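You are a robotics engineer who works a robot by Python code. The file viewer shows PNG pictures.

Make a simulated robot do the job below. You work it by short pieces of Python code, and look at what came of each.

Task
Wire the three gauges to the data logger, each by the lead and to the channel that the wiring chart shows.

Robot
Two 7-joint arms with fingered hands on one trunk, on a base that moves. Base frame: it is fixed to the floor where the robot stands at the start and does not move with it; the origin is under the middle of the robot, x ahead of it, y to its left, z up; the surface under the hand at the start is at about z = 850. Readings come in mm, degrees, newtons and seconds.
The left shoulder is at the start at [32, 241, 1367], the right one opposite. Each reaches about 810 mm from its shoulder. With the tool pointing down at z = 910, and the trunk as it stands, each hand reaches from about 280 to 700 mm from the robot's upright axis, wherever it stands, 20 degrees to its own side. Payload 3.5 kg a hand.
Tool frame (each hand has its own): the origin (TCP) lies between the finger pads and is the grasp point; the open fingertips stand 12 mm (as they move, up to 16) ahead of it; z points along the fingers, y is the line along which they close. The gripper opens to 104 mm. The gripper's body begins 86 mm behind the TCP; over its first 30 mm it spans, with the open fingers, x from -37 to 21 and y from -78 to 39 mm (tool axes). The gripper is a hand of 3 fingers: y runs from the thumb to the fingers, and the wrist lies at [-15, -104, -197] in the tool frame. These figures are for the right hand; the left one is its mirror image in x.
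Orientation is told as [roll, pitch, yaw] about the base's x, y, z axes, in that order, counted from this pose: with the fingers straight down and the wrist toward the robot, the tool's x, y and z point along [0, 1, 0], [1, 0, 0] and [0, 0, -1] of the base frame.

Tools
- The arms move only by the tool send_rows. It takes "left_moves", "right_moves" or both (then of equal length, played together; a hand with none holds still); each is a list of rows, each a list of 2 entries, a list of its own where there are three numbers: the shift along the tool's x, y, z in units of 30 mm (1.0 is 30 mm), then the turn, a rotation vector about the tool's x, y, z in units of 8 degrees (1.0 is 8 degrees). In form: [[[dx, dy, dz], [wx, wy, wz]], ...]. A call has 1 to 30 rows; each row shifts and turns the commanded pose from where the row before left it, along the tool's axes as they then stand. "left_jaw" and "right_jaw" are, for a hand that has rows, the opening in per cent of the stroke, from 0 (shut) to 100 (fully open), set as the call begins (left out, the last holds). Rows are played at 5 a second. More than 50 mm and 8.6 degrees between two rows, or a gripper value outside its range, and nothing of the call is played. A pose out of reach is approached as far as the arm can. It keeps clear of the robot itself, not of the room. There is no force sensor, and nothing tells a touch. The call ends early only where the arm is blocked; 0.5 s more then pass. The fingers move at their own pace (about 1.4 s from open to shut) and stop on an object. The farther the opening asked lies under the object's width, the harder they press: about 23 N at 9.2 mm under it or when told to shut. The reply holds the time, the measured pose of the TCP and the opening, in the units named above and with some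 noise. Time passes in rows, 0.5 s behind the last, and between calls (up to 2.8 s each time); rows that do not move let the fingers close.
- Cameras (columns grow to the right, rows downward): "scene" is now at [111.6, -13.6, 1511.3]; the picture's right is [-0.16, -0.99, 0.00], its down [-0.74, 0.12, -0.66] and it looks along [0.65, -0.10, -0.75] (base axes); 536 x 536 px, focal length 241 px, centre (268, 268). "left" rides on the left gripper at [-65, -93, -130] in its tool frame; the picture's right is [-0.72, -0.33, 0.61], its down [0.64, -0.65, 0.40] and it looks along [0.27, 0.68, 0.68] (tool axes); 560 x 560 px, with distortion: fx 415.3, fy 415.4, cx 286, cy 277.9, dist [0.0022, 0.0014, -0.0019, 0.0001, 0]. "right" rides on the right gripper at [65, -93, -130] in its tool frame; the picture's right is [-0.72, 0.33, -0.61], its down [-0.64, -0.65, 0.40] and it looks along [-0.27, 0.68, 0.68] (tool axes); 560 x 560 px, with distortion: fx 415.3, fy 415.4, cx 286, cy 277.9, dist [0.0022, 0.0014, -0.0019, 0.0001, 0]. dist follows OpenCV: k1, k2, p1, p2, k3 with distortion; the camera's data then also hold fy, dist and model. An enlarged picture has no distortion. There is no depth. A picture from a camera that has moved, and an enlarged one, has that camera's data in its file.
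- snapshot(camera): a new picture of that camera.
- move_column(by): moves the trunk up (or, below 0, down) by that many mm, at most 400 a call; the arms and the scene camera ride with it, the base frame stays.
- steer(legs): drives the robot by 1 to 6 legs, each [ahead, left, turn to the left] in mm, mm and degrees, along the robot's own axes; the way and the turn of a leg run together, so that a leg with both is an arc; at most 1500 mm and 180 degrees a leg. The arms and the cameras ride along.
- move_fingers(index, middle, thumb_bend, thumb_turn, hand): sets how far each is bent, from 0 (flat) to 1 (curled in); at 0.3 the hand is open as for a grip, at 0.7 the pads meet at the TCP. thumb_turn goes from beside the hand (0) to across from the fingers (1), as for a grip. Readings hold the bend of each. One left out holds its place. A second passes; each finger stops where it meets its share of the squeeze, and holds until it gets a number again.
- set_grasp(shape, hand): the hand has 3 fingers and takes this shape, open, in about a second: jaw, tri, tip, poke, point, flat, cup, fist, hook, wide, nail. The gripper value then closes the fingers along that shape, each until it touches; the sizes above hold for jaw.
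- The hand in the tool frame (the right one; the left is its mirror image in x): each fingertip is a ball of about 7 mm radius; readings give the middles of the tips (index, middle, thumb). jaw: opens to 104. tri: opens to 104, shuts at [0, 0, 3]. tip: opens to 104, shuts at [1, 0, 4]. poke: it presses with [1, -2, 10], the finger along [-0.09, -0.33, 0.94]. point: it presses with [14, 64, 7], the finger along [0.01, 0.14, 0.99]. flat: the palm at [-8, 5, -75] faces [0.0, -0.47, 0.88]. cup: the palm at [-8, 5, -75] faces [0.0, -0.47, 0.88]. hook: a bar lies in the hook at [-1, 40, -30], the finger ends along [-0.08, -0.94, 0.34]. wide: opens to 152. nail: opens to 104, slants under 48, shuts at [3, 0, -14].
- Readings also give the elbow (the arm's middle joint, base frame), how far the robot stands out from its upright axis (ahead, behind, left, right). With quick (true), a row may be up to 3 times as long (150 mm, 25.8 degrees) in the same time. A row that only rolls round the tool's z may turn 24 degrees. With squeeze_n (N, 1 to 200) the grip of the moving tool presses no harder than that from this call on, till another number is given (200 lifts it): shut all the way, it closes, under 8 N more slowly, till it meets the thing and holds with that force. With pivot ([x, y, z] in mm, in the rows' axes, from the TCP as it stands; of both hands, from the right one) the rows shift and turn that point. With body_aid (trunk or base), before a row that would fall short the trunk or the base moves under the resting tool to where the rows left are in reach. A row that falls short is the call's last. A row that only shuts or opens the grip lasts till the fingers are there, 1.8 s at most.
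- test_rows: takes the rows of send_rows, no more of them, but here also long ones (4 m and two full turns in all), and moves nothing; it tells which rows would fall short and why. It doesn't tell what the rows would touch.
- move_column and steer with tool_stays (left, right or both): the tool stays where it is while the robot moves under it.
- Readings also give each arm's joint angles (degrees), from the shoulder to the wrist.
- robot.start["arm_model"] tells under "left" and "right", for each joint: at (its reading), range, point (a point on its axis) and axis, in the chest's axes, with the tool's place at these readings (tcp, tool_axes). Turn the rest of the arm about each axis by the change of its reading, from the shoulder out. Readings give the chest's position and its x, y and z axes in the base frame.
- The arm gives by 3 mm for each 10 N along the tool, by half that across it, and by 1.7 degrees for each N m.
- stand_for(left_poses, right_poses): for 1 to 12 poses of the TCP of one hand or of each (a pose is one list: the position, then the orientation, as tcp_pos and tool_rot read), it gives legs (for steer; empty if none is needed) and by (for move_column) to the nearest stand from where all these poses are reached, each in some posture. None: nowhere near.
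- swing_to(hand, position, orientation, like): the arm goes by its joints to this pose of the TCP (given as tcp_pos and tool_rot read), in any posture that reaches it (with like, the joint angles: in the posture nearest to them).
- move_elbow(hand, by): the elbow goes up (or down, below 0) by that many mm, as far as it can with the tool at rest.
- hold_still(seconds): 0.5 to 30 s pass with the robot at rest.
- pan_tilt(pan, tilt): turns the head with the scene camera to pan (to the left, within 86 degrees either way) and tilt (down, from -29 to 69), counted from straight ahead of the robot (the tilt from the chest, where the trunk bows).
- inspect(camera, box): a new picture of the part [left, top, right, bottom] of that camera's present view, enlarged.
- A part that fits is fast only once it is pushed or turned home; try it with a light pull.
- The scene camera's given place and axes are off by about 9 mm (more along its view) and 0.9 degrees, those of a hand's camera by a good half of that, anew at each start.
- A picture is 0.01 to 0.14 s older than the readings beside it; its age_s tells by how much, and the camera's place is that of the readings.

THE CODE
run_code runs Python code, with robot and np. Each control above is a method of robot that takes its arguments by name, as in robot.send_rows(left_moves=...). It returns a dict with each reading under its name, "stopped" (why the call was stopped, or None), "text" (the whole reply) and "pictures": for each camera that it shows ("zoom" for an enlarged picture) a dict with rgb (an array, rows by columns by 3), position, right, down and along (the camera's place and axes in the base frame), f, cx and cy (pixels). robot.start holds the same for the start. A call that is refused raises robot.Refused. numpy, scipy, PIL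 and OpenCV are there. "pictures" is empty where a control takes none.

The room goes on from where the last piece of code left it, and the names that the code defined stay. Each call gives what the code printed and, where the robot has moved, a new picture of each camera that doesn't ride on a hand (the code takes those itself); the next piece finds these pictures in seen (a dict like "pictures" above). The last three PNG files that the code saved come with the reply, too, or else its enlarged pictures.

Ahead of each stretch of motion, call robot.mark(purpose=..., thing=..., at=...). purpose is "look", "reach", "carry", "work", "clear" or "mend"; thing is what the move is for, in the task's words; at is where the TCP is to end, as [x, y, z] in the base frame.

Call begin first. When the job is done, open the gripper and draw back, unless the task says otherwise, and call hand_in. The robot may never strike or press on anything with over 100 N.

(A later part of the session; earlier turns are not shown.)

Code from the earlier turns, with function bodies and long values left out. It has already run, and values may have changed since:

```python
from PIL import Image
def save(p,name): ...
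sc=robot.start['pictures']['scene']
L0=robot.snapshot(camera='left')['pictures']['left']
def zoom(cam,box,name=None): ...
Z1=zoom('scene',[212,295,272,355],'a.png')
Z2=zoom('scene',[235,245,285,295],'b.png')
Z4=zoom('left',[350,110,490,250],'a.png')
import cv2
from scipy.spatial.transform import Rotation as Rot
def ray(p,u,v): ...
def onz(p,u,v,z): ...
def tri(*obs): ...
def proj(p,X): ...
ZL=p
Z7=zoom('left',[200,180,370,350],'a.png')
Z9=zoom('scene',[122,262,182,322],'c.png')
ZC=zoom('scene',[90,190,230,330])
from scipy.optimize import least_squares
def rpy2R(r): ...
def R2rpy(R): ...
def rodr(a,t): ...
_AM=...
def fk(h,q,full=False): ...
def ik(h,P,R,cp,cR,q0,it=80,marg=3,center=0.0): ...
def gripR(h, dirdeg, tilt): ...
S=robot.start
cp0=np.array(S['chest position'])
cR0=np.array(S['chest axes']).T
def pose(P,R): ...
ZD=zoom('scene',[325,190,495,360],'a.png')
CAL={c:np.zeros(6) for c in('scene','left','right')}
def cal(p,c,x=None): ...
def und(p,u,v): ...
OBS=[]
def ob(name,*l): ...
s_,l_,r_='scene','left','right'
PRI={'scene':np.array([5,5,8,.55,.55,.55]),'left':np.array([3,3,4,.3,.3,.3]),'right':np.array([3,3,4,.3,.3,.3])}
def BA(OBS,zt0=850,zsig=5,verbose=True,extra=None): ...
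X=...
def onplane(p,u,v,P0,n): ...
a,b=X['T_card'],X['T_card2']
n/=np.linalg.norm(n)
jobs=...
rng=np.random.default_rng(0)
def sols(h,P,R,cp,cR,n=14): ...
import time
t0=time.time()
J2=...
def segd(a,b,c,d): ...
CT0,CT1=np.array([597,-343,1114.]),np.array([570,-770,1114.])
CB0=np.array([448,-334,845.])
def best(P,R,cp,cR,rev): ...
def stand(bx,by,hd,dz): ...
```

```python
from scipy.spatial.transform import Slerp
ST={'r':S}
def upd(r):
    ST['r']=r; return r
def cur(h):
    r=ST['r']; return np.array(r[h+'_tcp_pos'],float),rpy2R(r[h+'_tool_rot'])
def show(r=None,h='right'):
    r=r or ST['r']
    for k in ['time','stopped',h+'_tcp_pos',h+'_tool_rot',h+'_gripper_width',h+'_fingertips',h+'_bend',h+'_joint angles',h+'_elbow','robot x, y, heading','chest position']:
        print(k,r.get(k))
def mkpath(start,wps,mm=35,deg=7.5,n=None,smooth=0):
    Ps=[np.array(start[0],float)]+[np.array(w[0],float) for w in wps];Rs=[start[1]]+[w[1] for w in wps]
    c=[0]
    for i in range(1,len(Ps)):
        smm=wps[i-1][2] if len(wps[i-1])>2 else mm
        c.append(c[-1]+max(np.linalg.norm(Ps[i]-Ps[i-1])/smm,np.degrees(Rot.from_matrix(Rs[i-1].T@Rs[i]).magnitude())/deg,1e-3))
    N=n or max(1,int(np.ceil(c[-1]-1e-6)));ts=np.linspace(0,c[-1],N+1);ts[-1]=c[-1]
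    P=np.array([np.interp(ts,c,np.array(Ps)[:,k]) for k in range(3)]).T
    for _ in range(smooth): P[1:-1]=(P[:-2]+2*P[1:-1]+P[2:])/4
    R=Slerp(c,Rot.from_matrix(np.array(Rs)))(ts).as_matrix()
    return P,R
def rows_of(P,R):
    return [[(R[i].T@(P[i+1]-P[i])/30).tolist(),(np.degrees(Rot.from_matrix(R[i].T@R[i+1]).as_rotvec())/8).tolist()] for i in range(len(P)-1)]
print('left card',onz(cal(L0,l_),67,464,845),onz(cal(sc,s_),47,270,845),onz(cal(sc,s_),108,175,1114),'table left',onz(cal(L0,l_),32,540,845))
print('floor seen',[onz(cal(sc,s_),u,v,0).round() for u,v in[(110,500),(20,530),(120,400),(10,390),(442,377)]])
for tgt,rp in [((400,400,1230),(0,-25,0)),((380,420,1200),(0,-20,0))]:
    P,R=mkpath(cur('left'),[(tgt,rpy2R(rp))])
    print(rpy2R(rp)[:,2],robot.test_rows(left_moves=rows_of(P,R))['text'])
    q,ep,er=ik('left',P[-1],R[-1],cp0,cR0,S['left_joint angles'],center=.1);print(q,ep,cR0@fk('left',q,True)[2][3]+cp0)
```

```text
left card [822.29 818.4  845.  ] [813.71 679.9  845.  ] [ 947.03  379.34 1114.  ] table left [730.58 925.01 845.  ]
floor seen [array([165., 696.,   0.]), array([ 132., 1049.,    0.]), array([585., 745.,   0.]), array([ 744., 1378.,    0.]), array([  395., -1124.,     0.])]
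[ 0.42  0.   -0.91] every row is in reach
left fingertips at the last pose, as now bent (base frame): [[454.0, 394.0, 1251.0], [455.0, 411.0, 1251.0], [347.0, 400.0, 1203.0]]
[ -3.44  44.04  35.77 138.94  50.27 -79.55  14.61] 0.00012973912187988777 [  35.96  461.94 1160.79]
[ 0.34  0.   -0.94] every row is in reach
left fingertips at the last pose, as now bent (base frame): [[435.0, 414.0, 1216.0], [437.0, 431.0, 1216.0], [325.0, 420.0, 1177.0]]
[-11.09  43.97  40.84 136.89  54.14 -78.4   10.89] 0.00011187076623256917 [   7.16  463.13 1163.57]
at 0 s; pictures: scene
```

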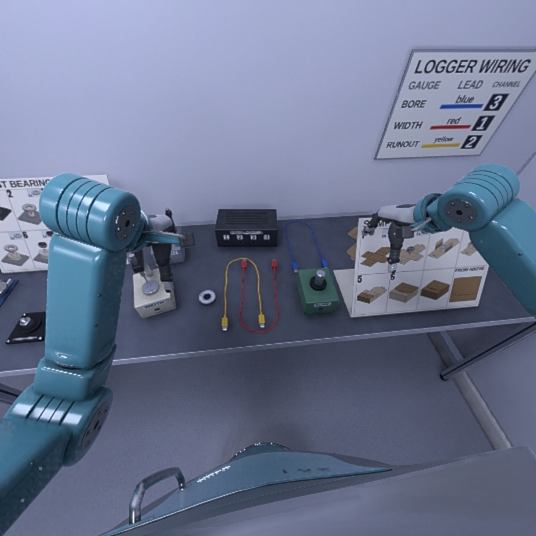

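```python
P,R=mkpath(cur('left'),[((460,330,1190),rpy2R([0,-20,-62]))],deg=8)
rows=rows_of(P,R);t=robot.test_rows(left_moves=rows)['text'];print(t)
assert 'every row' in t
robot.mark(purpose='clear',thing='left hand, away from the gauges',at=[460,330,1190])
upd(robot.send_rows(left_moves=rows));show(h='left')
robot.mark(purpose='reach',thing='red lead',at=[663,52,1127])
upd(robot.steer(legs=[[200,380,0]]));print(ST['r']['text'])
```

```text
every row is in reach
left fingertips at the last pose, as now bent (base frame): [[480.0, 278.0, 1206.0], [496.0, 285.0, 1206.0], [434.0, 378.0, 1167.0]]
time 2.4
stopped None
left_tcp_pos [460.6, 330.2, 1188.0]
left_tool_rot [-0.3, -20.2, -62.0]
left_gripper_width 103.6
left_fingertips [[-6.1, 58.5, 2.5], [11.4, 59.3, 4.2], [-0.2, -59.9, 2.4]]
left_bend [0.3, 0.3, 0.3, 0.97]
left_joint angles [31.9, 37.5, 12.5, 93.7, 86.2, -98.7, -47.2]
left_elbow [171.7, 431.2, 1177.7]
robot x, y, heading [1.5, 0.7, -0.0]
chest position [12.0, -0.3, 1367.9]
time: 5.5
left_tcp_pos: [656.8, 707.4, 1188.7]
left_tool_rot: [-0.1, -20.1, -61.5]
left_gripper_width: 103.6
left_shape: jaw
left_bend: [0.3, 0.3, 0.3, 0.97]
left_fingertips: [[-6.1, 58.5, 2.5], [11.4, 59.3, 4.2], [-0.2, -59.9, 2.4]]
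left_joint angles: [31.8, 37.5, 12.5, 94.0, 86.0, -98.7, -46.9]
left_elbow: [367.5, 805.5, 1177.8]
right_tcp_pos: [663.3, 51.2, 1128.5]
right_tool_rot: [0.1, 0.0, 0.4]
right_gripper_width: 103.6
right_shape: jaw
right_bend: [0.3, 0.3, 0.3, 0.97]
right_fingertips: [[5.9, 58.5, 2.3], [-11.9, 60.4, 3.7], [-0.3, -58.9, 1.4]]
right_joint angles: [27.4, 50.5, -14.6, 119.1, 43.0, -88.1, 31.0]
right_elbow: [342.7, -92.7, 1203.1]
trunk travel left (down, up): [-462.0, 292.0]
robot x, y, heading: [199.6, 375.3, 0.2]
stands out: [539.0, 240.0, 534.0, 547.0]
chest position: [210.5, 374.3, 1367.8]
chest axes: [[0.9994, 0.0063, -0.0345], [-0.0063, 1.0, 0.0003], [0.0345, -0.0001, 0.9994]]
head pan, tilt: [-9.0, 48.8]
at 6 s; pictures: scene
```

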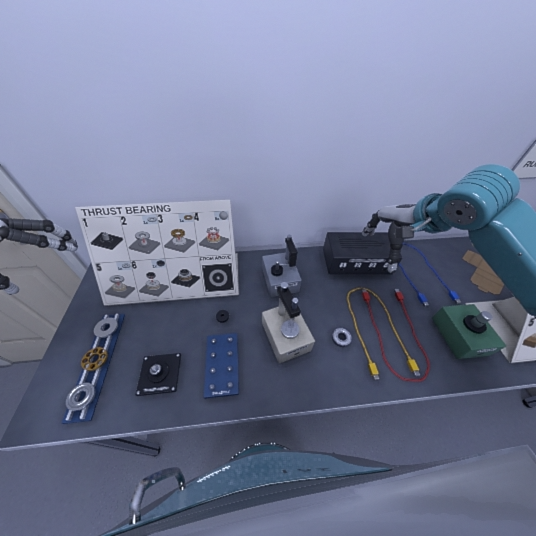

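```python
sc1=seen['scene']
A1=zoom('scene',[320,222,410,312],'a.png')
A2=zoom('scene',[250,232,380,362],'b.png')
R1=robot.snapshot(camera='right')['pictures']['right'];L1=robot.snapshot(camera='left')['pictures']['left']
Image.fromarray(np.hstack([L1['rgb'],R1['rgb']])).save('c.png')
```

```text
at 6 s; pictures: a.png, b.png, c.png
```

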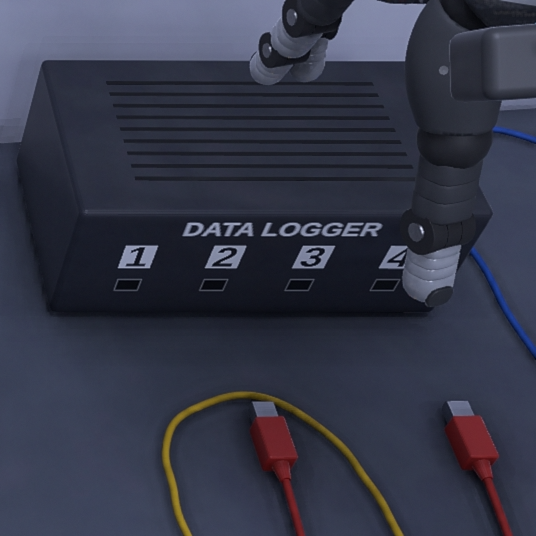

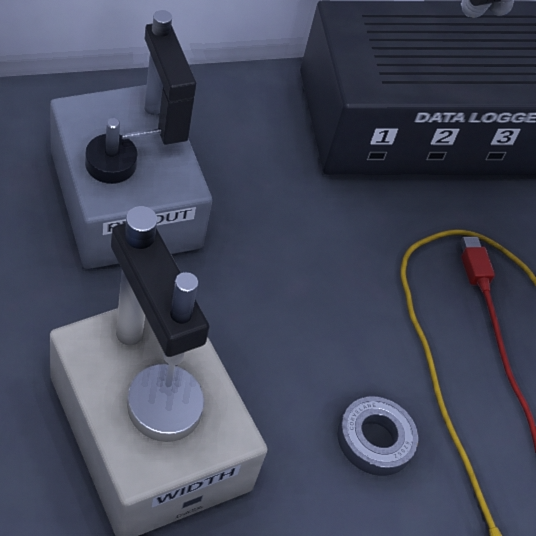

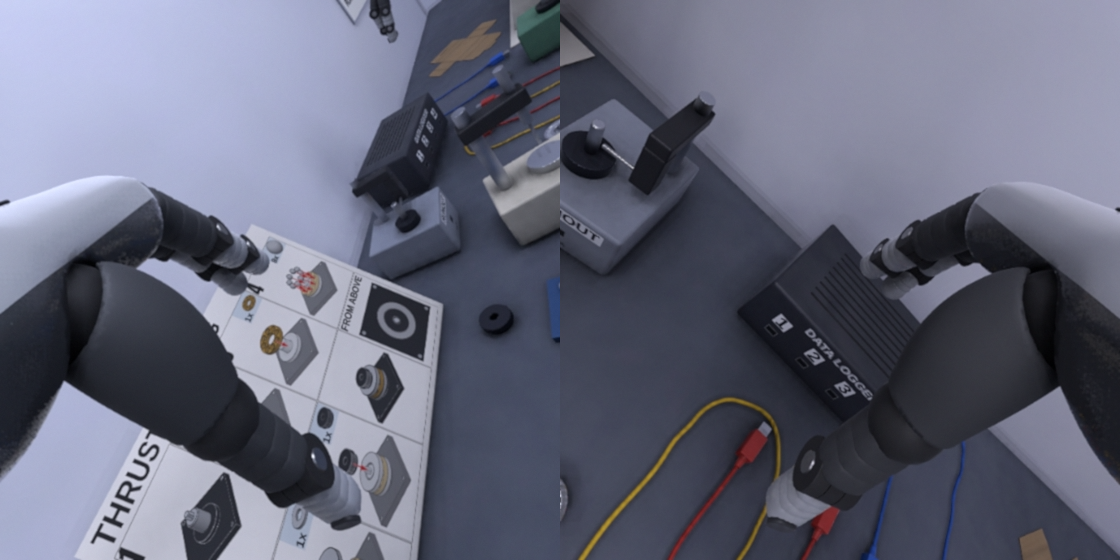

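```python
A3=zoom('right',[190,300,295,405],'a.png')
A4=zoom('right',[145,395,238,488],'b.png')
A5=zoom('left',[400,90,550,240],'c.png')
```

```text
at 6 s; pictures: a.png, b.png, c.png
```

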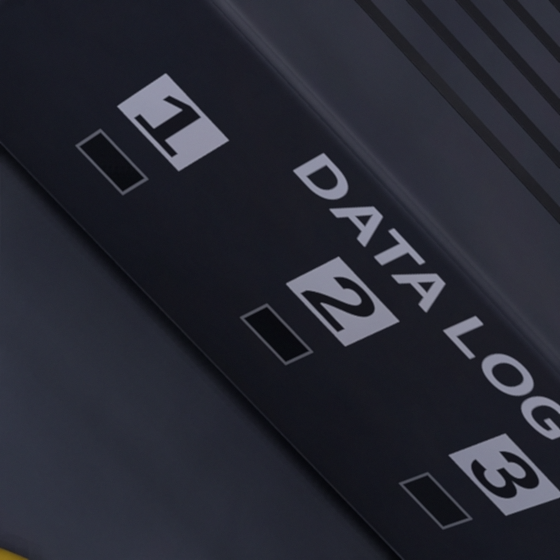

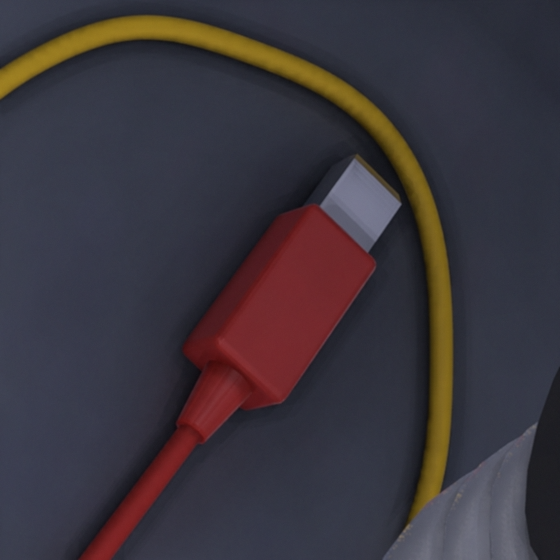

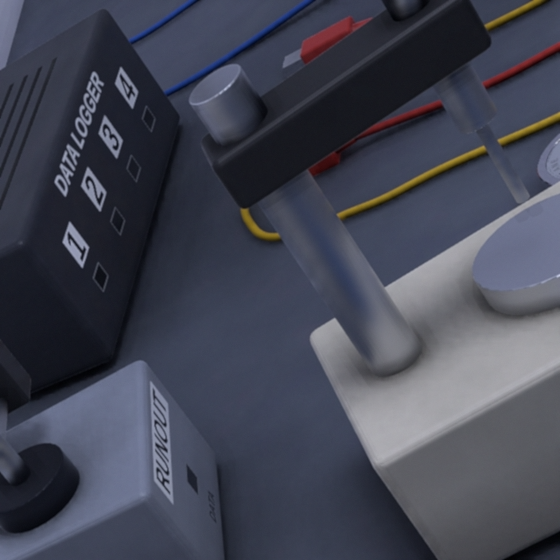

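```python
ob('s1',(s_,A1,127.5,285.5),(r_,A3,112,162),(l_,A5,101,276))
ob('s2',(s_,A1,213.5,285.5),(r_,A3,276.5,334.5),(l_,A5,118.5,221))
ob('s3',(s_,A1,299.5,285.5),(r_,A3,435.5,501),(l_,A5,134.5,169))
ob('s4',(s_,A1,385,285.5),(l_,A5,149,119))
ob('wid',(s_,A2,192.5,502))
ob('run',(l_,Z7,263.5,373),(l_,A5,193,479))
ob('runtop',(s_,A2,162.5,17),(r_,R1,145,100))
ob('widtop',(s_,A2,141.5,217),(l_,A5,217,85))
ob('widind',(s_,A2,186,281),(s_,ZC,158,250))
ob('rLtipL',(s_,A1,253,402),(r_,A4,356,157),(s_,Z2,82,152))
ob('rLtipR',(s_,A1,273,402),(r_,A4,400,203),(s_,Z2,116,152))
ob('T_runFR',(s_,A2,205,249))
OBS=[o for o in OBS if o[0] not in('yLback','rLback')]
ex=lambda X,z:[(X['s1'][2]-X['s4'][2])/.3,(X['s2'][2]-X['s4'][2])/.3,(X['s3'][2]-X['s4'][2])/.3,(X['yLtip'][2]-X['bLtip'][2])/.5,(X['yLtip'][2]-X['rRtip'][2])/.5,(X['wid'][2]-X['bore'][2])/1,(X['logFLt'][2]-X['logFRt'][2])/1]
X,zt=BA(OBS,extra=ex,zsig=10)
```

```text
{'scene': array([-4.14, -3.  ,  5.91, -0.2 ,  0.75,  0.12]), 'left': array([ 4.57,  0.13, -4.67, -0.54,  0.06, -0.44]), 'right': array([-3.67, -0.28, -6.99, -0.09, -0.23,  0.3 ])} zt 855.9028072710162 cost 12.856842880066532
T_card [ 628.62 -338.87  856.93] [0.4, 0.3]
T_card2 [ 440.37 -327.78  856.75] [0.4, 0.2]
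T_logFL [811.79  60.43 856.98] [0.9, 0.4]
T_logFR [ 780.97 -162.67  856.97] [1.5, 0.6]
T_runFR [754.42 183.44 857.07] [0.2, 0.3, 0.3]
T_widFR [558.14 199.41 856.84] [0.4, 0.3]
bLtip [ 642.48 -204.78  860.04] [0.9, 0.5]
bore [ 468.19 -236.11  882.82] [0.2, 0.1]
boreFRt [ 467.71 -283.95  918.18] [0.2, 0.1]
boretop [ 533.6  -240.53  974.3 ] [0.1, 0.1]
logFLt [822.56  61.21 934.54] [0.5, 0.7]
logFRt [ 786.62 -162.85  934.55] [0.7, 0.7]
rLtipL [732.28 -25.5  859.83] [0.2, 0.1, 0.2]
rLtipR [730.42 -36.71 859.55] [0.1, 0.0, 0.0]
rRtip [ 714.41 -139.16  860.08] [0.6, 0.3]
ring [583.5  102.61 862.77] [0.2, 0.2]
run [752.5  231.99 882.29] [0.2, 0.2]
runtop [ 853.83  207.67 1018.96] [0.3, 0.3, 0.2, 0.6]
s1 [808.36  24.22 881.66] [0.2, 0.1, 0.5, 0.3, 0.5]
s2 [800.5  -24.98 881.62] [0.2, 0.1, 0.5, 0.5, 0.2, 0.2]
s3 [792.67 -73.98 881.64] [0.2, 0.3, 0.4, 0.3, 0.0, 0.2]
s4 [ 784.86 -122.96  881.64] [0.4, 0.1, 0.2, 0.3, 0.1]
wid [547.27 246.37 882.76] [0.4, 0.4, 0.1]
widFRt [562.64 201.63 914.14] [0.7, 0.6]
widind [ 595.62  256.47 1065.87] [0.1, 0.1]
widtop [ 653.16  267.43 1048.53] [0.3, 0.2]
yLtip [460.2   54.6  860.04] [0.8, 0.3]
at 6 s; pictures: none, as the robot has not moved
```

```python
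robot.mark(purpose='reach',thing="red lead's plug",at=[698,-27,861])
upd(robot.move_column(by=-70));show()
print(ST['r']['chest axes'])
upd(robot.set_grasp(shape='tip',hand='right'));show()
R2=robot.snapshot(camera='right')['pictures']['right'];save(R2,'a.png')
zoom('scene',[340,160,460,280],'b.png');
```

```text
time 7.0
stopped None
right_tcp_pos [662.6, 52.2, 1059.0]
right_tool_rot [0.1, -0.1, 0.4]
right_gripper_width 103.6
right_fingertips [[5.9, 58.5, 2.3], [-11.9, 60.4, 3.7], [-0.3, -58.9, 1.4]]
right_bend [0.3, 0.3, 0.3, 0.97]
right_joint angles [27.2, 52.5, -13.9, 121.6, 43.9, -87.6, 32.7]
right_elbow [346.3, -100.4, 1133.4]
robot x, y, heading [199.6, 375.5, 0.2]
chest position [220.5, 375.4, 1298.2]
[[0.9979, 0.0063, -0.0652], [-0.0063, 1.0, 0.0], [0.0651, 0.0004, 0.9979]]
time 7.9
stopped None
right_tcp_pos [662.6, 52.1, 1058.5]
right_tool_rot [0.1, 0.0, 0.4]
right_gripper_width 97.9
right_fingertips [[-0.3, 57.9, 2.0], [-8.3, -3.7, -45.0], [-0.3, -58.9, 1.4]]
right_bend [0.31, 0.91, 0.3, 0.97]
right_joint angles [27.2, 52.5, -13.8, 121.7, 43.9, -87.7, 32.7]
right_elbow [345.9, -98.9, 1135.9]
robot x, y, heading [199.6, 375.5, 0.2]
chest position [220.9, 375.4, 1298.1]
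at 8 s; pictures: scene, a.png, b.png
```

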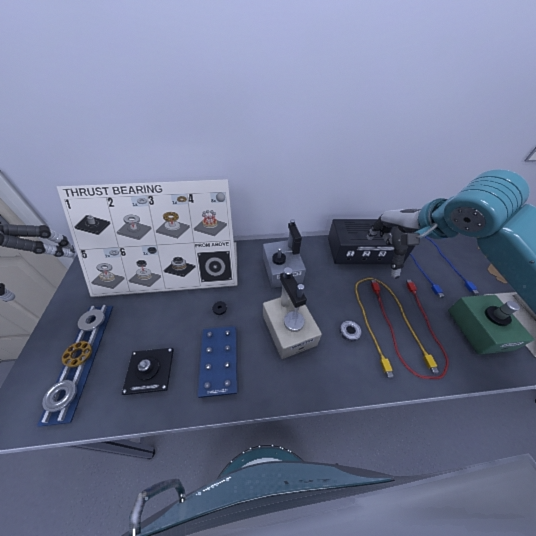

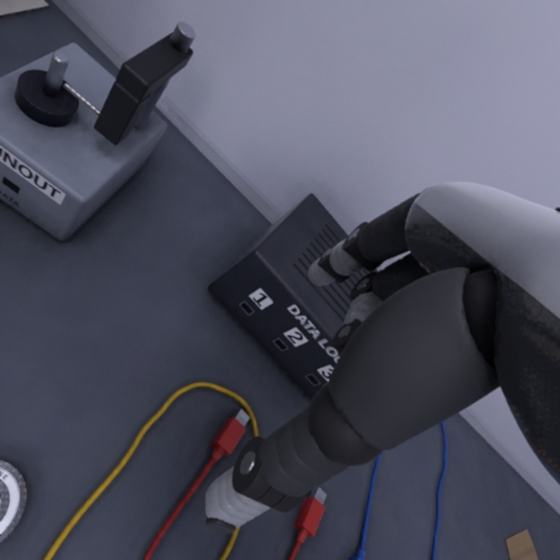

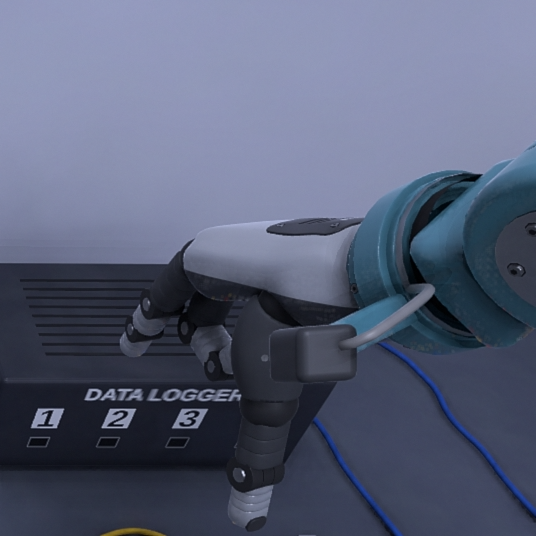

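```python
CMD={}
def go(wps,jaw=None,h='right',mm=35,deg=7.8,smooth=0,test=True,start=None,n=None,**kw):
    st=start or CMD.get(h) or cur(h)
    P,R=mkpath(st,wps,mm=mm,deg=deg,smooth=smooth,n=n);rows=rows_of(P,R)
    for k in range(0,len(rows),30):
        rr=rows[k:k+30]
        if test:
            t=robot.test_rows(**{h+'_moves':rr})['text']
            if 'every row is in reach' not in t: print('NOT SENT',t); return None
        a={h+'_moves':rr}
        if jaw is not None and k==0:a[h+'_jaw']=jaw
        r=upd(robot.send_rows(**a,**kw))
        if r['stopped']:
            print('STOPPED',r['stopped']);CMD[h]=None;return r
        CMD[h]=(P[min(k+30,len(rows))],R[min(k+30,len(rows))])
    p,Rm=cur(h);print(len(rows),'rows; pos err',p-CMD[h][0],'rot err',np.degrees(Rot.from_matrix(Rm@CMD[h][1].T).as_rotvec()))
    return r
def dirv(d): return np.array([np.cos(np.radians(d)),np.sin(np.radians(d)),0])
def snap(c,name=None):
    p=robot.snapshot(camera=c)['pictures'][c]
    if name:save(p,name)
    return p
def zoomat(c,P,mm,name=None,minpx=None):
    p=snap(c);q=cal(p,c);u,v=proj(q,P);z=(np.array(P)-q['position'])@q['along'];w=mm*p['f']/z/2
    N=p['rgb'].shape[0];w=max(w,minpx/2 if minpx else 10);w=min(w,N/2)
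    u=np.clip(u,w,N-w);v=np.clip(v,w,N-w);l,t,s=int(round(u-w)),int(round(v-w)),int(2*w)
    return zoom(c,[l,t,l+s,t+s],name)
tip=np.array([731.4,-31.1,857]);g=tip-31*dirv(-7.5)
go([(g+[0,0,95],gripR('right',-7.5,20))],jaw=38);show()
R3=snap('right','a.png');B1=zoomat('right',g+10*dirv(-7.5),70,'b.png');B2=zoomat('scene',g+[0,0,90],130,'c.png')
```

```text
11 rows; pos err [ 1.83 -1.35 -1.2 ] rot err [0.  0.  0.2]
time 12.8
stopped None
right_tcp_pos [702.5, -28.4, 950.8]
right_tool_rot [-20.0, 0.0, 82.7]
right_gripper_width 37.3
right_fingertips [[-0.5, 27.0, 4.4], [-8.6, -4.4, -46.7], [0.3, -27.0, 2.4]]
right_bend [0.54, 0.93, 0.56, 1.0]
right_joint angles [31.5, 52.8, -19.2, 74.8, 91.4, -72.9, -94.7]
right_elbow [356.4, -98.2, 1141.7]
robot x, y, heading [199.6, 375.5, 0.2]
chest position [222.4, 376.1, 1298.5]
at 13 s; pictures: scene, a.png, b.png, c.png
```

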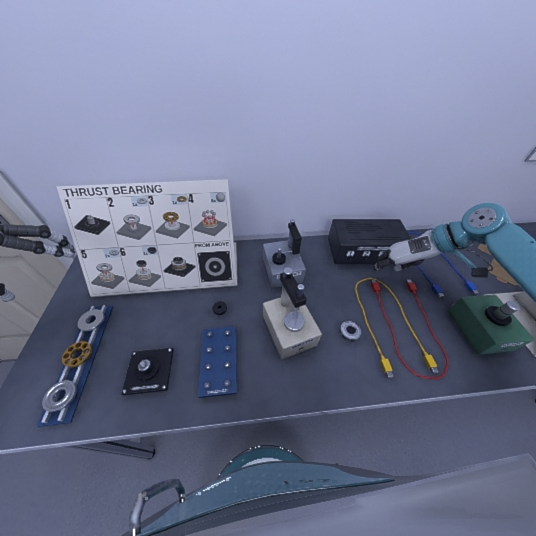

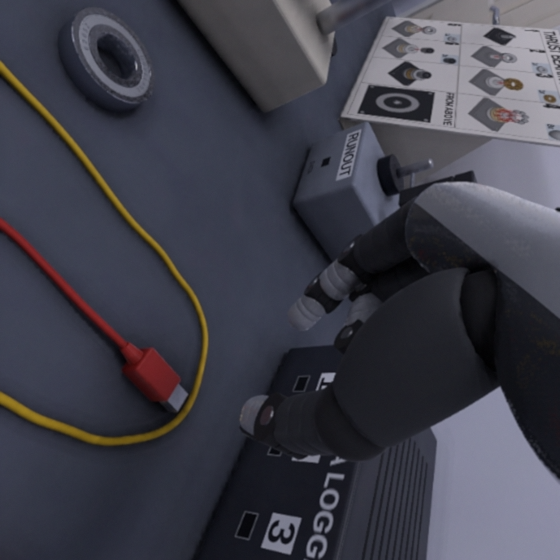

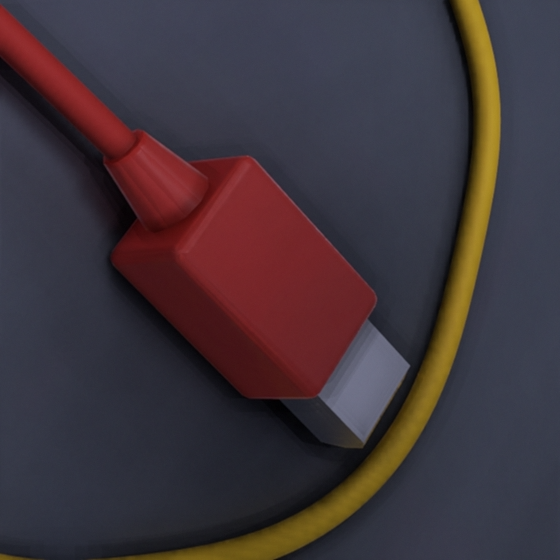

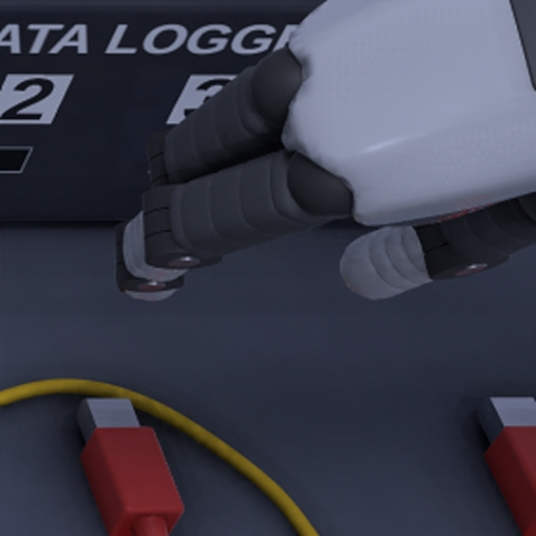

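```python
B3=zoom('right',[262,343,342,423],'a.png')
B4=zoom('right',[210,470,300,560],'b.png')
B5=zoom('right',[285,115,385,215],'c.png')
```

```text
at 13 s; pictures: a.png, b.png, c.png
```

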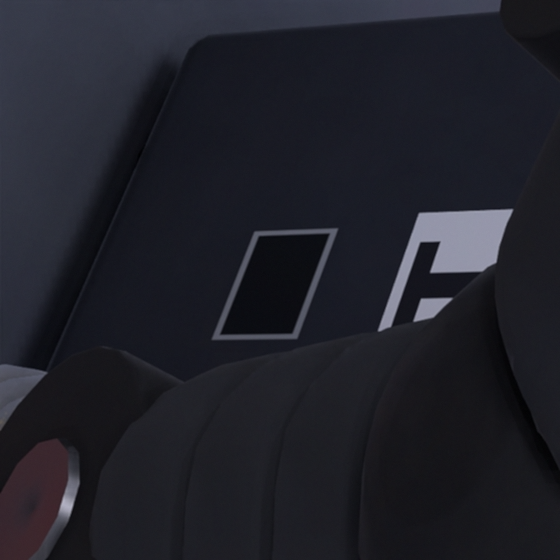

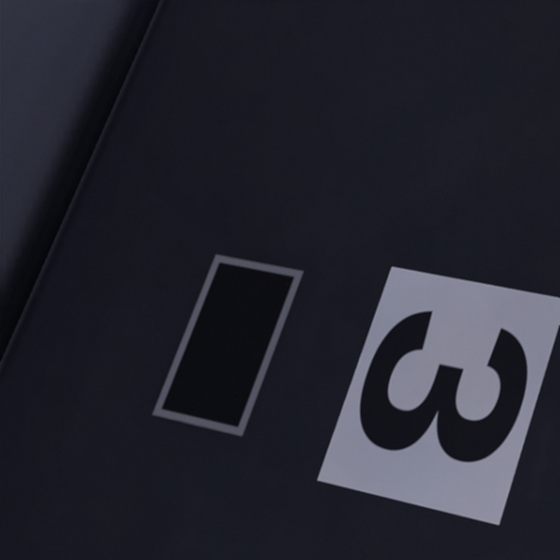

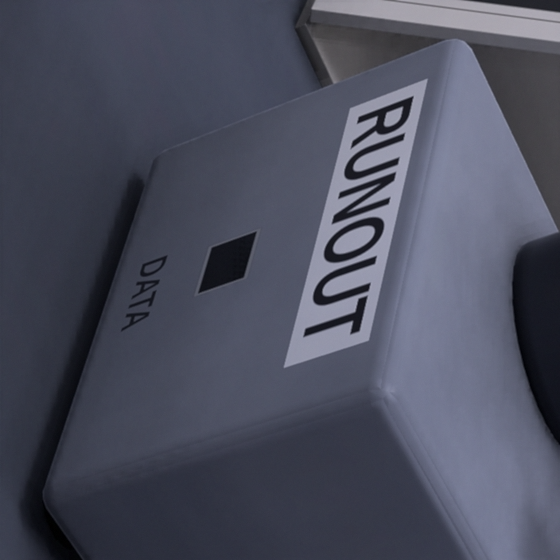

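```python
def quadc(*c):
    c=np.array(c,float).reshape(4,2);h=np.c_[c,np.ones(4)];x=np.cross(np.cross(h[0],h[2]),np.cross(h[1],h[3]));return x[:2]/x[2]
ob('s1',(r_,B3,*quadc(254,230,338,228,298,339,212,340)))
ob('s3',(r_,B4,*quadc(216,254,304,271,242,437,152,414)))
ob('run',(r_,B5,*quadc(210,246,260,228,245,277,195,296)))
ob('rLtipL',(r_,B1,409.5,366),(s_,B2,86,398.5))
ob('rLtipR',(r_,B1,363,447),(s_,B2,130,399))
ob('rLbackL',(r_,B1,249,155),(r_,A4,218,344))
ob('rLfrontR',(r_,B1,319,398),(r_,A4,376,263))
def BA(OBS,zt0=852,zsig=10,verbose=True,extra=None,only=None):
    names=sorted(set(o[0] for o in OBS));cs=['scene','left','right']
    X0=[]
    for n in names:
        oo=[(dict(cal(o[2],o[1]),dist=None),o[3],o[4]) for o in OBS if o[0]==n]
        X0.append(tri(*oo)[0] if len(oo)>1 else onz(*oo[0],zt0))
    pics={id(o[2]):(o[1],o[2]) for o in OBS}
    key=lambda c,p:(c,)+tuple(np.round(p['position']/6).tolist())
    keys=sorted(set(key(c,p) for c,p in pics.values()));nk=len(keys)
    x0=np.r_[np.concatenate([CAL[c] for c in cs]),zt0,np.zeros(6*nk),np.ravel(X0)]
    def res(x):
        C={c:x[6*i:6*i+6] for i,c in enumerate(cs)};D=dict(zip(keys,x[19:19+6*nk].reshape(-1,6)));X=dict(zip(names,x[19+6*nk:].reshape(-1,3)));r=[]
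        cp={k:cal(p,c,C[c]+D[key(c,p)]) for k,(c,p) in pics.items()}
        for n,c,p,u,v in OBS:
            sig=0.8+p['f']*0.0004
            r+=list((proj(cp[id(p)],X[n])-[u,v])/sig)
        for c in cs:r+=list(C[c]/PRI[c])
        for k in keys:r+=list(D[k]/[.5,.5,.5,.08,.08,.08])
        r.append((x[18]-zt0)/zsig)
        for n in names:
            if n.startswith('T_'): r.append((X[n][2]-x[18]-1)/1.5)
        if extra: r+=list(extra(X,x[18]))
        return np.array(r)
    s=least_squares(res,x0,loss='soft_l1',x_scale='jac')
    for i,c in enumerate(cs):CAL[c]=s.x[6*i:6*i+6]
    X=dict(zip(names,s.x[19+6*nk:].reshape(-1,3)))
    if verbose:
        print(CAL,'zt',s.x[18],'cost',s.cost)
        for k,d in zip(keys,s.x[19:19+6*nk].reshape(-1,6)):print(k,d)
        rr=res(s.x)[:2*len(OBS)].reshape(-1,2)
        for n in names:
            if only is None or n in only: print(n,X[n],[round(float(np.linalg.norm(rr[i])),1) for i,o in enumerate(OBS) if o[0]==n])
    return X,s.x[18]
X,zt=BA(OBS,extra=ex)
nl=dirv(-9.1)
for p,cs,s in [(B3,[254,230,338,228,298,339,212,340],'s1'),(B4,[216,254,304,271,242,437,152,414],'s3'),(B4,[220,263,294,277,237,426,163,408],'s3')]:
    Q=np.array([onplane(cal(p,r_),u,v,X[s],nl) for u,v in np.reshape(cs,(4,2))]);print(s,[round(np.linalg.norm(Q[i]-Q[(i+1)%4]),2) for i in range(4)],Q[:,2])
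```

```text
{'scene': array([-7.04, -3.71,  7.91, -0.15,  1.  ,  0.08]), 'left': array([ 4.6 , -0.62, -3.34, -0.5 ,  0.05, -0.47]), 'right': array([-2.74, -2.15, -6.06, -0.21, -0.15,  0.16])} zt 855.4049426693654 cost 27.958576873097527
('left', 62.0, 9.0, 214.0) [ 0.24 -0.18 -0.12  0.04  0.04 -0.02]
('left', 89.0, 132.0, 213.0) [-0.15  0.16  0.08 -0.08 -0.03  0.  ]
('right', 62.0, -44.0, 210.0) [ 0.06 -0.03  0.08 -0.01  0.03  0.02]
('right', 95.0, 19.0, 210.0) [-0.13  0.12 -0.21 -0.03 -0.04 -0.  ]
('right', 98.0, -18.0, 175.0) [ 0.01 -0.14  0.06  0.03  0.   -0.01]
('scene', 19.0, -2.0, 252.0) [-0.09 -0.09  0.03 -0.01 -0.01  0.03]
('scene', 52.0, 60.0, 252.0) [ 0.04  0.09 -0.01  0.    0.01 -0.02]
('scene', 54.0, 60.0, 240.0) [ 0.01 -0.03 -0.    0.01  0.   -0.01]
T_card [ 631.31 -340.36  856.25] [0.5, 0.5]
T_card2 [ 442.62 -329.07  855.73] [1.0, 0.6]
T_logFL [813.66  59.02 856.61] [1.9, 0.7]
T_logFR [ 783.59 -164.01  856.74] [3.8, 0.8]
T_runFR [756.17 182.16 856.81] [0.5, 0.6, 0.5]
T_widFR [560.01 198.23 856.32] [0.7, 0.6]
bLtip [ 644.95 -205.89  859.59] [1.6, 1.1]
bore [ 470.69 -237.06  881.5 ] [0.1, 0.1]
boreFRt [ 470.52 -285.13  916.19] [0.2, 0.1]
boretop [ 536.74 -241.3   972.79] [0.1, 0.1]
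logFLt [823.    59.89 935.5 ] [0.8, 1.3]
logFRt [ 787.43 -163.41  935.53] [1.1, 1.3]
rLbackL [694.61 -19.1  864.32] [0.4, 0.5]
rLfrontR [719.79 -37.48 863.58] [0.4, 0.7]
rLtipL [733.19 -26.21 860.6 ] [0.4, 1.1, 0.4, 0.6, 0.4]
rLtipR [731.8  -37.93 860.09] [0.1, 0.8, 0.5, 0.6, 0.4]
rRtip [ 716.62 -140.38  859.79] [1.0, 0.5]
ring [584.53 101.45 863.69] [0.6, 0.6]
run [754.36 230.52 882.03] [0.9, 0.2, 0.3]
runtop [ 856.03  206.99 1018.27] [0.5, 0.3, 0.3, 0.7]
s1 [809.85  23.16 881.57] [0.3, 0.2, 0.5, 0.7, 0.9, 0.4]
s2 [802.25 -26.22 881.47] [0.3, 0.2, 1.1, 0.5, 0.1, 0.3]
s3 [794.52 -75.45 881.47] [0.2, 0.5, 0.7, 0.2, 0.3, 0.4, 0.2]
s4 [ 786.81 -124.43  881.5 ] [0.3, 0.2, 0.4, 0.2, 0.3]
wid [549.61 245.61 881.43] [0.8, 0.8, 0.2]
widFRt [563.91 200.2  914.47] [1.2, 1.1]
widind [ 598.35  256.26 1064.25] [0.1, 0.1]
widtop [ 654.26  267.58 1049.03] [0.7, 0.4]
yLtip [461.98  53.58 859.65] [0.7, 0.2]
s1 [np.float64(10.76), np.float64(14.36), np.float64(10.7), np.float64(14.51)] [876.06 886.82 887.05 876.35]
s3 [np.float64(10.7), np.float64(14.37), np.float64(10.73), np.float64(14.28)] [876.22 886.92 886.96 876.24]
s3 [np.float64(8.96), np.float64(12.96), np.float64(8.8), np.float64(12.9)] [877.1  886.06 885.99 877.19]
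at 13 s; pictures: none, as the robot has not moved
```

```python
from PIL import ImageDraw
def sd_box(p,c,h,r):
    q=np.abs(p-c)-(np.array(h)-r); return np.linalg.norm(np.maximum(q,0),axis=-1)+np.minimum(q.max(-1),0)-r
DIM=dict(L=27.,W=16.,H=12.,r=1.2,cl=9.,r1=4.2,r2=2.6,tl=12.,tw=12.,th=8.)
# plug frame: origin at the middle of the body's front face, x towards the tip, z up
def sd_body(p,D):
    b=sd_box(p,[-D['L']/2,0,0],[D['L']/2,D['W']/2,D['H']/2],D['r'])
    s=(-D['L']-p[...,0]);rad=np.hypot(p[...,1],p[...,2])
    c=np.maximum(rad-(D['r1']+(D['r2']-D['r1'])*s/D['cl']),np.maximum(-s-1,s-D['cl']))
    return np.minimum(b,c)
def sd_tongue(p,D): return sd_box(p,[D['tl']/2-1,0,0],[D['tl']/2+1,D['tw']/2,D['th']/2],.5)
def rays(p,uv):
    uv=np.array(uv,float);d=np.array(p['along'])+np.outer((uv[:,0]-p['cx'])/p['f'],p['right'])+np.outer((uv[:,1]-p['cy'])/p.get('fy',p['f']),p['down'])
    return np.array(p['position']),d/np.linalg.norm(d,axis=1)[:,None]
def minsd(fn,D,P,R,o,d,c=(-12,0,0)):
    ol=R.T@(o-P);dl=d@R;t0=(np.array(c)-ol)@dl.T;ts=t0[:,None]+np.linspace(-28,28,57)
    v=fn(ol+ts[...,None]*dl[:,None],D);t=ts[np.arange(len(ts)),v.argmin(1)]
    for w in(1,.2,.04):
        ts=t[:,None]+np.linspace(-w,w,11);v=fn(ol+ts[...,None]*dl[:,None],D);t=ts[np.arange(len(ts)),v.argmin(1)]
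    return v.min(1)
def colscore(rgb,col):
    a=cv2.GaussianBlur(rgb.astype(np.float32),(0,0),.8);r,g,b=a[...,0],a[...,1],a[...,2];s=r+g+b+15
    return {'red':(r-(g+b)/2)/s,'yellow':((r+g)/2-b)/s,'blue':(b-(r+g)/2)/s}[col]
TH={'red':.15,'yellow':.10,'blue':.22}
def contour(p,col,step=4):
    m=(colscore(p['rgb'],col)>TH[col]).astype(np.uint8);m=cv2.morphologyEx(m,cv2.MORPH_OPEN,np.ones((3,3),np.uint8))
    cs,_=cv2.findContours(m,cv2.RETR_EXTERNAL,cv2.CHAIN_APPROX_NONE);pts=np.vstack([c[::step,0] for c in cs if len(c)>40]).astype(float)+.5
    N=m.shape[0];return pts[(pts.min(1)>3)&(pts.max(1)<N-3)]
def plugR(yaw,pitch=0,roll=0): return Rot.from_euler('xyz',[roll,pitch,yaw],degrees=True).as_matrix()
def boxedges(c,h):
    V=np.array([[x,y,z] for x in(-1,1) for y in(-1,1) for z in(-1,1)])*h+c
    return [(V[i],V[j]) for i in range(8) for j in range(i) if bin(i^j).count('1')==1]
def overlay(p,c,P=None,R=None,pts=None,sock=None,gain=1.5):
    im=Image.fromarray(np.clip(p['rgb']*gain,0,255).astype(np.uint8));d=ImageDraw.Draw(im);q=cal(p,c);D=DIM
    if P is not None:
        for a,b in boxedges([-D['L']/2,0,0],[D['L']/2,D['W']/2,D['H']/2])+boxedges([D['tl']/2,0,0],[D['tl']/2,D['tw']/2,D['th']/2]):
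            d.line([tuple(proj(q,P+R@a)-.5),tuple(proj(q,P+R@b)-.5)],fill=(0,255,0))
    if sock is not None:
        Rs=plugR(sock[1]);V=[proj(q,sock[0]+Rs@[0,y*7.2,z*5.35])-.5 for y,z in[(-1,-1),(1,-1),(1,1),(-1,1),(-1,-1)]]
        d.line([tuple(v) for v in V],fill=(255,0,255))
    if pts is not None:
        for u,v in pts:d.point((u,v),fill=(255,255,255))
    return im
def side(ims,name):
    H=max(i.size[1] for i in ims);o=Image.new('RGB',(sum(i.size[0] for i in ims),H));x=0
    for i in ims:o.paste(i,(x,0));x+=i.size[0]
    o.save(name)
def select(views,col,P,R,tol):
    out=[]
    for c,p in views:
        uv=contour(p,col);o,d=rays(cal(p,c),uv);v=minsd(sd_body,DIM,P,R,o,d)
        vc=minsd(lambda p,D:np.linalg.norm(p-[-D['L']-D['cl']-2,0,0],axis=-1),DIM,P,R,o,d,c=(-38,0,0))
        k=(np.abs(v)<tol)&(vc>4.5);out.append((c,p,uv[k],o,d[k]))
    return out
views=[(r_,B1),(r_,A4),(s_,Z2),(l_,Z4),(s_,B2)]
x=np.r_[720.5,-30.5,857.5,-7,27,16,12,1.2,4.2,2.6,np.zeros(8)]
for tol in(2.5,1.2,.7):
    V=select(views,'red',x[:3],plugR(x[3]),tol)
    def f(x):
        D=dict(DIM,L=x[4],W=x[5],H=x[6],r=x[7],r1=x[8],r2=x[9]);r=[]
        for i,(c,p,uv,o,d) in enumerate(V):
            if i:o=o+x[8+2*i]*p['right']+x[9+2*i]*p['down']
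            r.append(minsd(sd_body,D,x[:3],plugR(x[3]),o,d)/(.15 if c==r_ else .3))
        return np.r_[np.concatenate(r),x[10:]/.15]
    s=least_squares(f,x,loss='cauchy',diff_step=None,x_scale=1,jac='3-point');x=s.x
    DIM.update(L=x[4],W=x[5],H=x[6],r=x[7],r1=x[8],r2=x[9]);print(x,s.cost,len(s.fun))
side([overlay(p,c,x[:3],plugR(x[3]),uv) for c,p,uv,o,d in V[:2]],'a.png');side([overlay(p,c,x[:3],plugR(x[3]),uv) for c,p,uv,o,d in V[2:]],'b.png')
```

```text
[720.83 -30.39 856.62  -8.61  26.92  15.24  13.24  -0.44   4.61   3.    -0.48   0.59  -0.08  -0.02   0.35  -0.82   0.37  -0.45] 57.91602553695898 476
[720.77 -30.43 856.71  -8.62  26.92  15.23  13.23  -0.33   4.66   2.95  -0.44   0.65  -0.06  -0.05   0.35  -0.89   0.45  -0.49] 58.33841087678042 476
[720.8  -30.42 856.67  -8.64  26.92  15.22  13.24  -0.27   4.66   2.95  -0.46   0.62  -0.07  -0.03   0.17  -0.75   0.38  -0.47] 53.12295539666491 454
at 13 s; pictures: a.png, b.png
```

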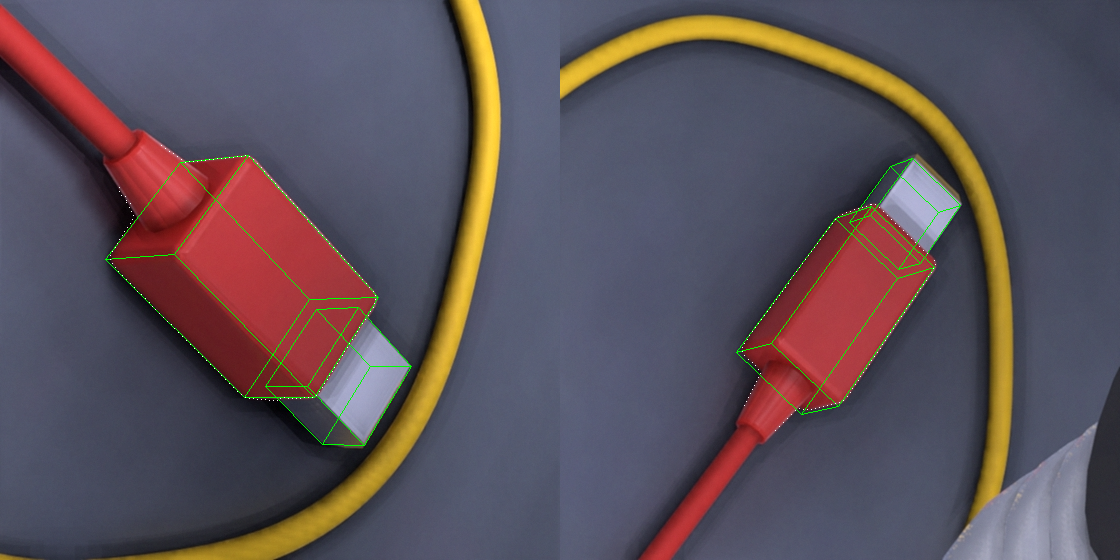

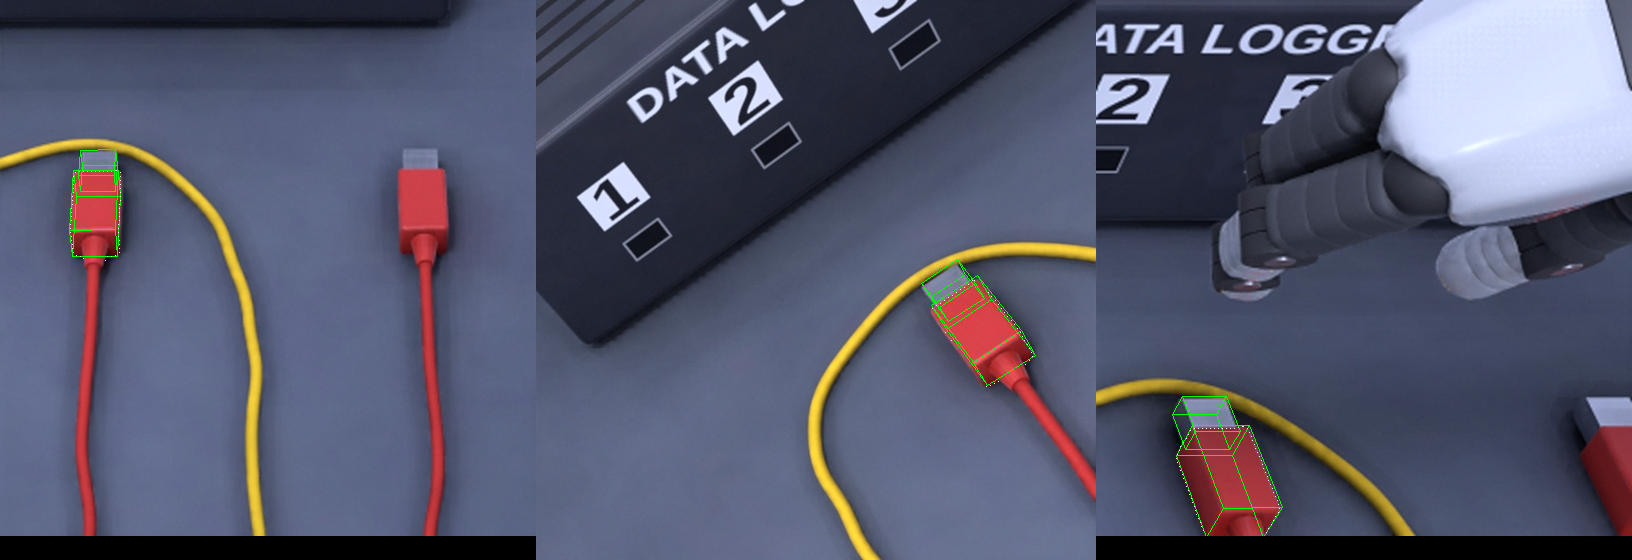

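```python
x=np.r_[x[:4],28,16,14,1.5,x[8:]]
def f2(y): return f(np.r_[y[:7],1.5,y[7:]])
s=least_squares(f2,np.r_[x[:7],x[8:]],loss='cauchy');y=s.x;print(y,s.cost)
DIM.update(L=y[4],W=y[5],H=y[6],r=1.5,r1=y[7],r2=y[8],tl=11.7)
rs=[robot.snapshot(camera='right') for i in range(3)];print([ (r.get('right_tcp_pos'),r.get('right_tool_rot'),r.get('time')) for r in rs])
def gripR2(d,t,roll=2.5): return Rot.from_rotvec(np.radians(roll)*dirv(d)).as_matrix()@gripR('right',d,t)
def grasp_pose(F,d,t,back=19.5,zball=858.6):
    R=gripR2(d,t);c=np.array([F[0],F[1],zball])-back*dirv(d);return c-R@[0,0,3.6],R
Pg,Rg=grasp_pose(y[:3],y[3],20);print(Pg,R2rpy(Rg),Pg+Rg@[0,27,4.4],Pg+Rg@[0,-27,2.4])
go([(Pg+[0,0,15],Rg),(Pg,Rg,10)],start=cur('right'));show()
C1=zoomat('right',Pg,90,'a.png');C2=zoomat('scene',Pg,110,'b.png');C3=zoomat('left',Pg,110,'c.png')
```

```text
[718.61 -31.99 860.39  -8.63  27.46  15.69  13.81   4.48   2.83   1.23   3.24   1.4   -0.81   1.97  -2.6    4.29  -0.81] 70.49341904269926
[(None, None, None), (None, None, None), (None, None, None)]
[698.09 -29.02 861.98] [-20.    -2.5   81.37] [703.65  -2.4  859.03] [694.87 -55.72 858.55]
4 rows; pos err [-2.19  0.72  2.62] rot err [-0.1   0.02 -0.17]
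time 14.0
stopped None
right_tcp_pos [695.9, -28.3, 864.6]
right_tool_rot [-20.0, -2.4, 81.2]
right_gripper_width 38.0
right_fingertips [[-0.5, 27.0, 4.4], [-8.6, -4.4, -46.7], [0.3, -27.0, 2.4]]
right_bend [0.54, 0.93, 0.56, 1.0]
right_joint angles [28.2, 45.4, -18.8, 61.1, 92.0, -67.3, -107.8]
right_elbow [361.1, -72.7, 1106.3]
robot x, y, heading [199.6, 375.5, 0.2]
chest position [221.0, 376.3, 1298.5]
at 14 s; pictures: scene, a.png, b.png, c.png
```

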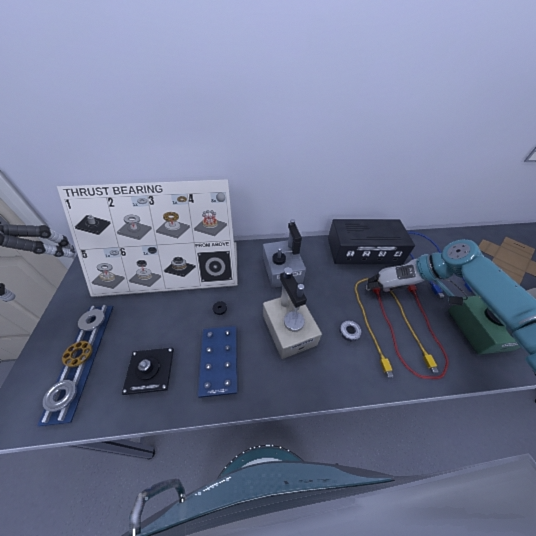

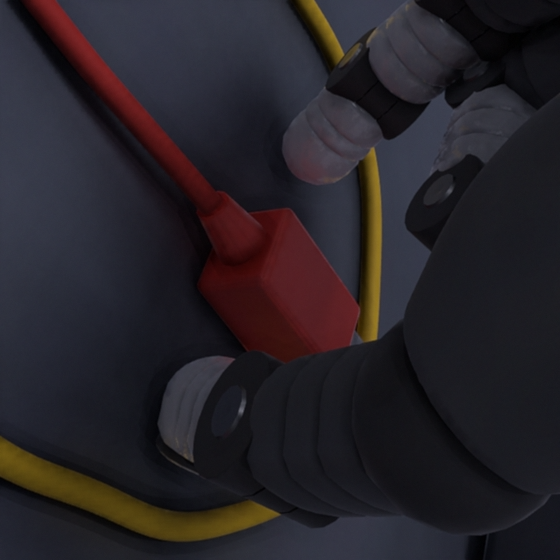

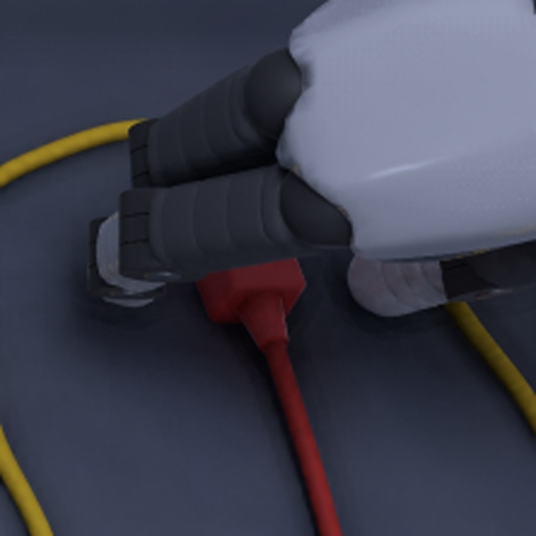

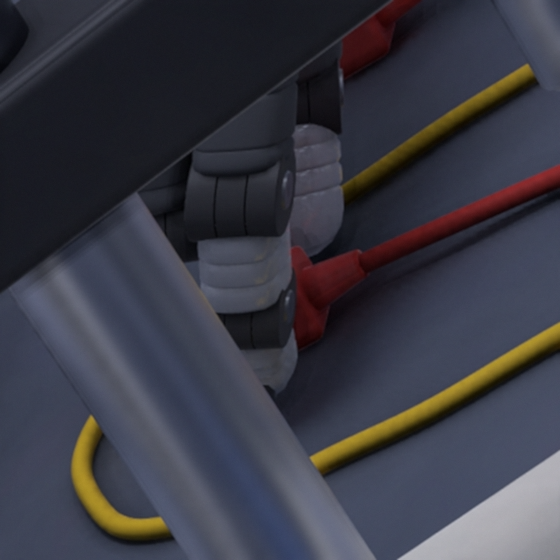

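```python
def cauchy(r): return np.sign(r)*np.sqrt(np.log1p(r*r))
def fitplug(views,col,x0,tols=(3,1.5,.7),flat=True,prior=None,dims=False,offs=.4,verbose=True):
    # x: front-face middle (3), yaw, pitch, roll
    n=len(views);x=np.r_[x0,np.zeros(2*n),[DIM[k] for k in('L','W','H','r1','r2')] if dims else []]
    for tol in tols:
        V=select(views,col,x[:3],plugR(*x[3:6]),tol)
        def f(x):
            D=dict(DIM,**dict(zip(('L','W','H','r1','r2'),x[6+2*n:]))) if dims else DIM;r=[]
            for i,(c,p,uv,o,d) in enumerate(V):
                if len(d)==0:continue
                mmpx=np.linalg.norm(x[:3]-o)/p['f'];sg=max(.12,1.5*mmpx)
                o=o+x[6+2*i]*p['right']+x[7+2*i]*p['down']
                r.append(cauchy(minsd(sd_body,D,x[:3],plugR(*x[3:6]),o,d)/sg)*.4)
            r.append(x[6:6+2*n]/offs)
            if flat:r.append(x[4:6]/.1)
            if prior is not None:r.append(np.atleast_1d(prior(x)))
            return np.concatenate(r)
        s=least_squares(f,x,diff_step=None,jac='3-point');x=s.x
    if verbose:print('fit',x,'cost',round(s.cost,1),'pts',[len(v[2]) for v in V])
    return x,V
DIM.update(L=27.5,W=15.8,H=13.8,r=1.5)
x,V=fitplug([(r_,B1),(r_,C1),(r_,A4),(s_,Z2),(l_,Z4),(s_,B2),(s_,C2),(l_,C3)],'red',[720.8,-30.4,856.8,-8.6,0,0],dims=True)
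side([overlay(p,c,x[:3],plugR(x[3]),uv,gain=2) for c,p,uv,o,d in [V[1],V[6],V[7]]],'a.png')
P,R=cur('right');tips=np.array(ST['r']['right_fingertips']);print('tips in plug frame',[(plugR(x[3]).T@(P+R@t-x[:3])) for t in tips])
for c,p in((r_,C1),(s_,C2),(l_,C3)):print(c,[proj(cal(p,c),P+R@t) for t in tips[[0,2]]])
```

```text
fit [721.32 -30.2  856.76  -8.76   0.01  -0.01   0.2   -0.26  -0.1    0.34  -0.56   0.29  -0.1   -0.04   0.09  -0.4    0.12  -0.3    0.08  -0.19   0.24
   0.18  27.89  15.98  13.81   4.62   2.83] cost 13.3 pts [157, 51, 117, 49, 58, 67, 33, 25]
tips in plug frame [array([-23.42,  25.15,   5.01]), array([-33.31,  -8.34,  54.44]), array([-24.89, -28.87,   4.35])]
right [array([322.92, 154.89]), array([215.62, 419.65])]
scene [array([139.17, 271.47]), array([401.75, 278.86])]
left [array([266.84, 351.63]), array([312.47, 201.61])]
at 14 s; pictures: a.png
```

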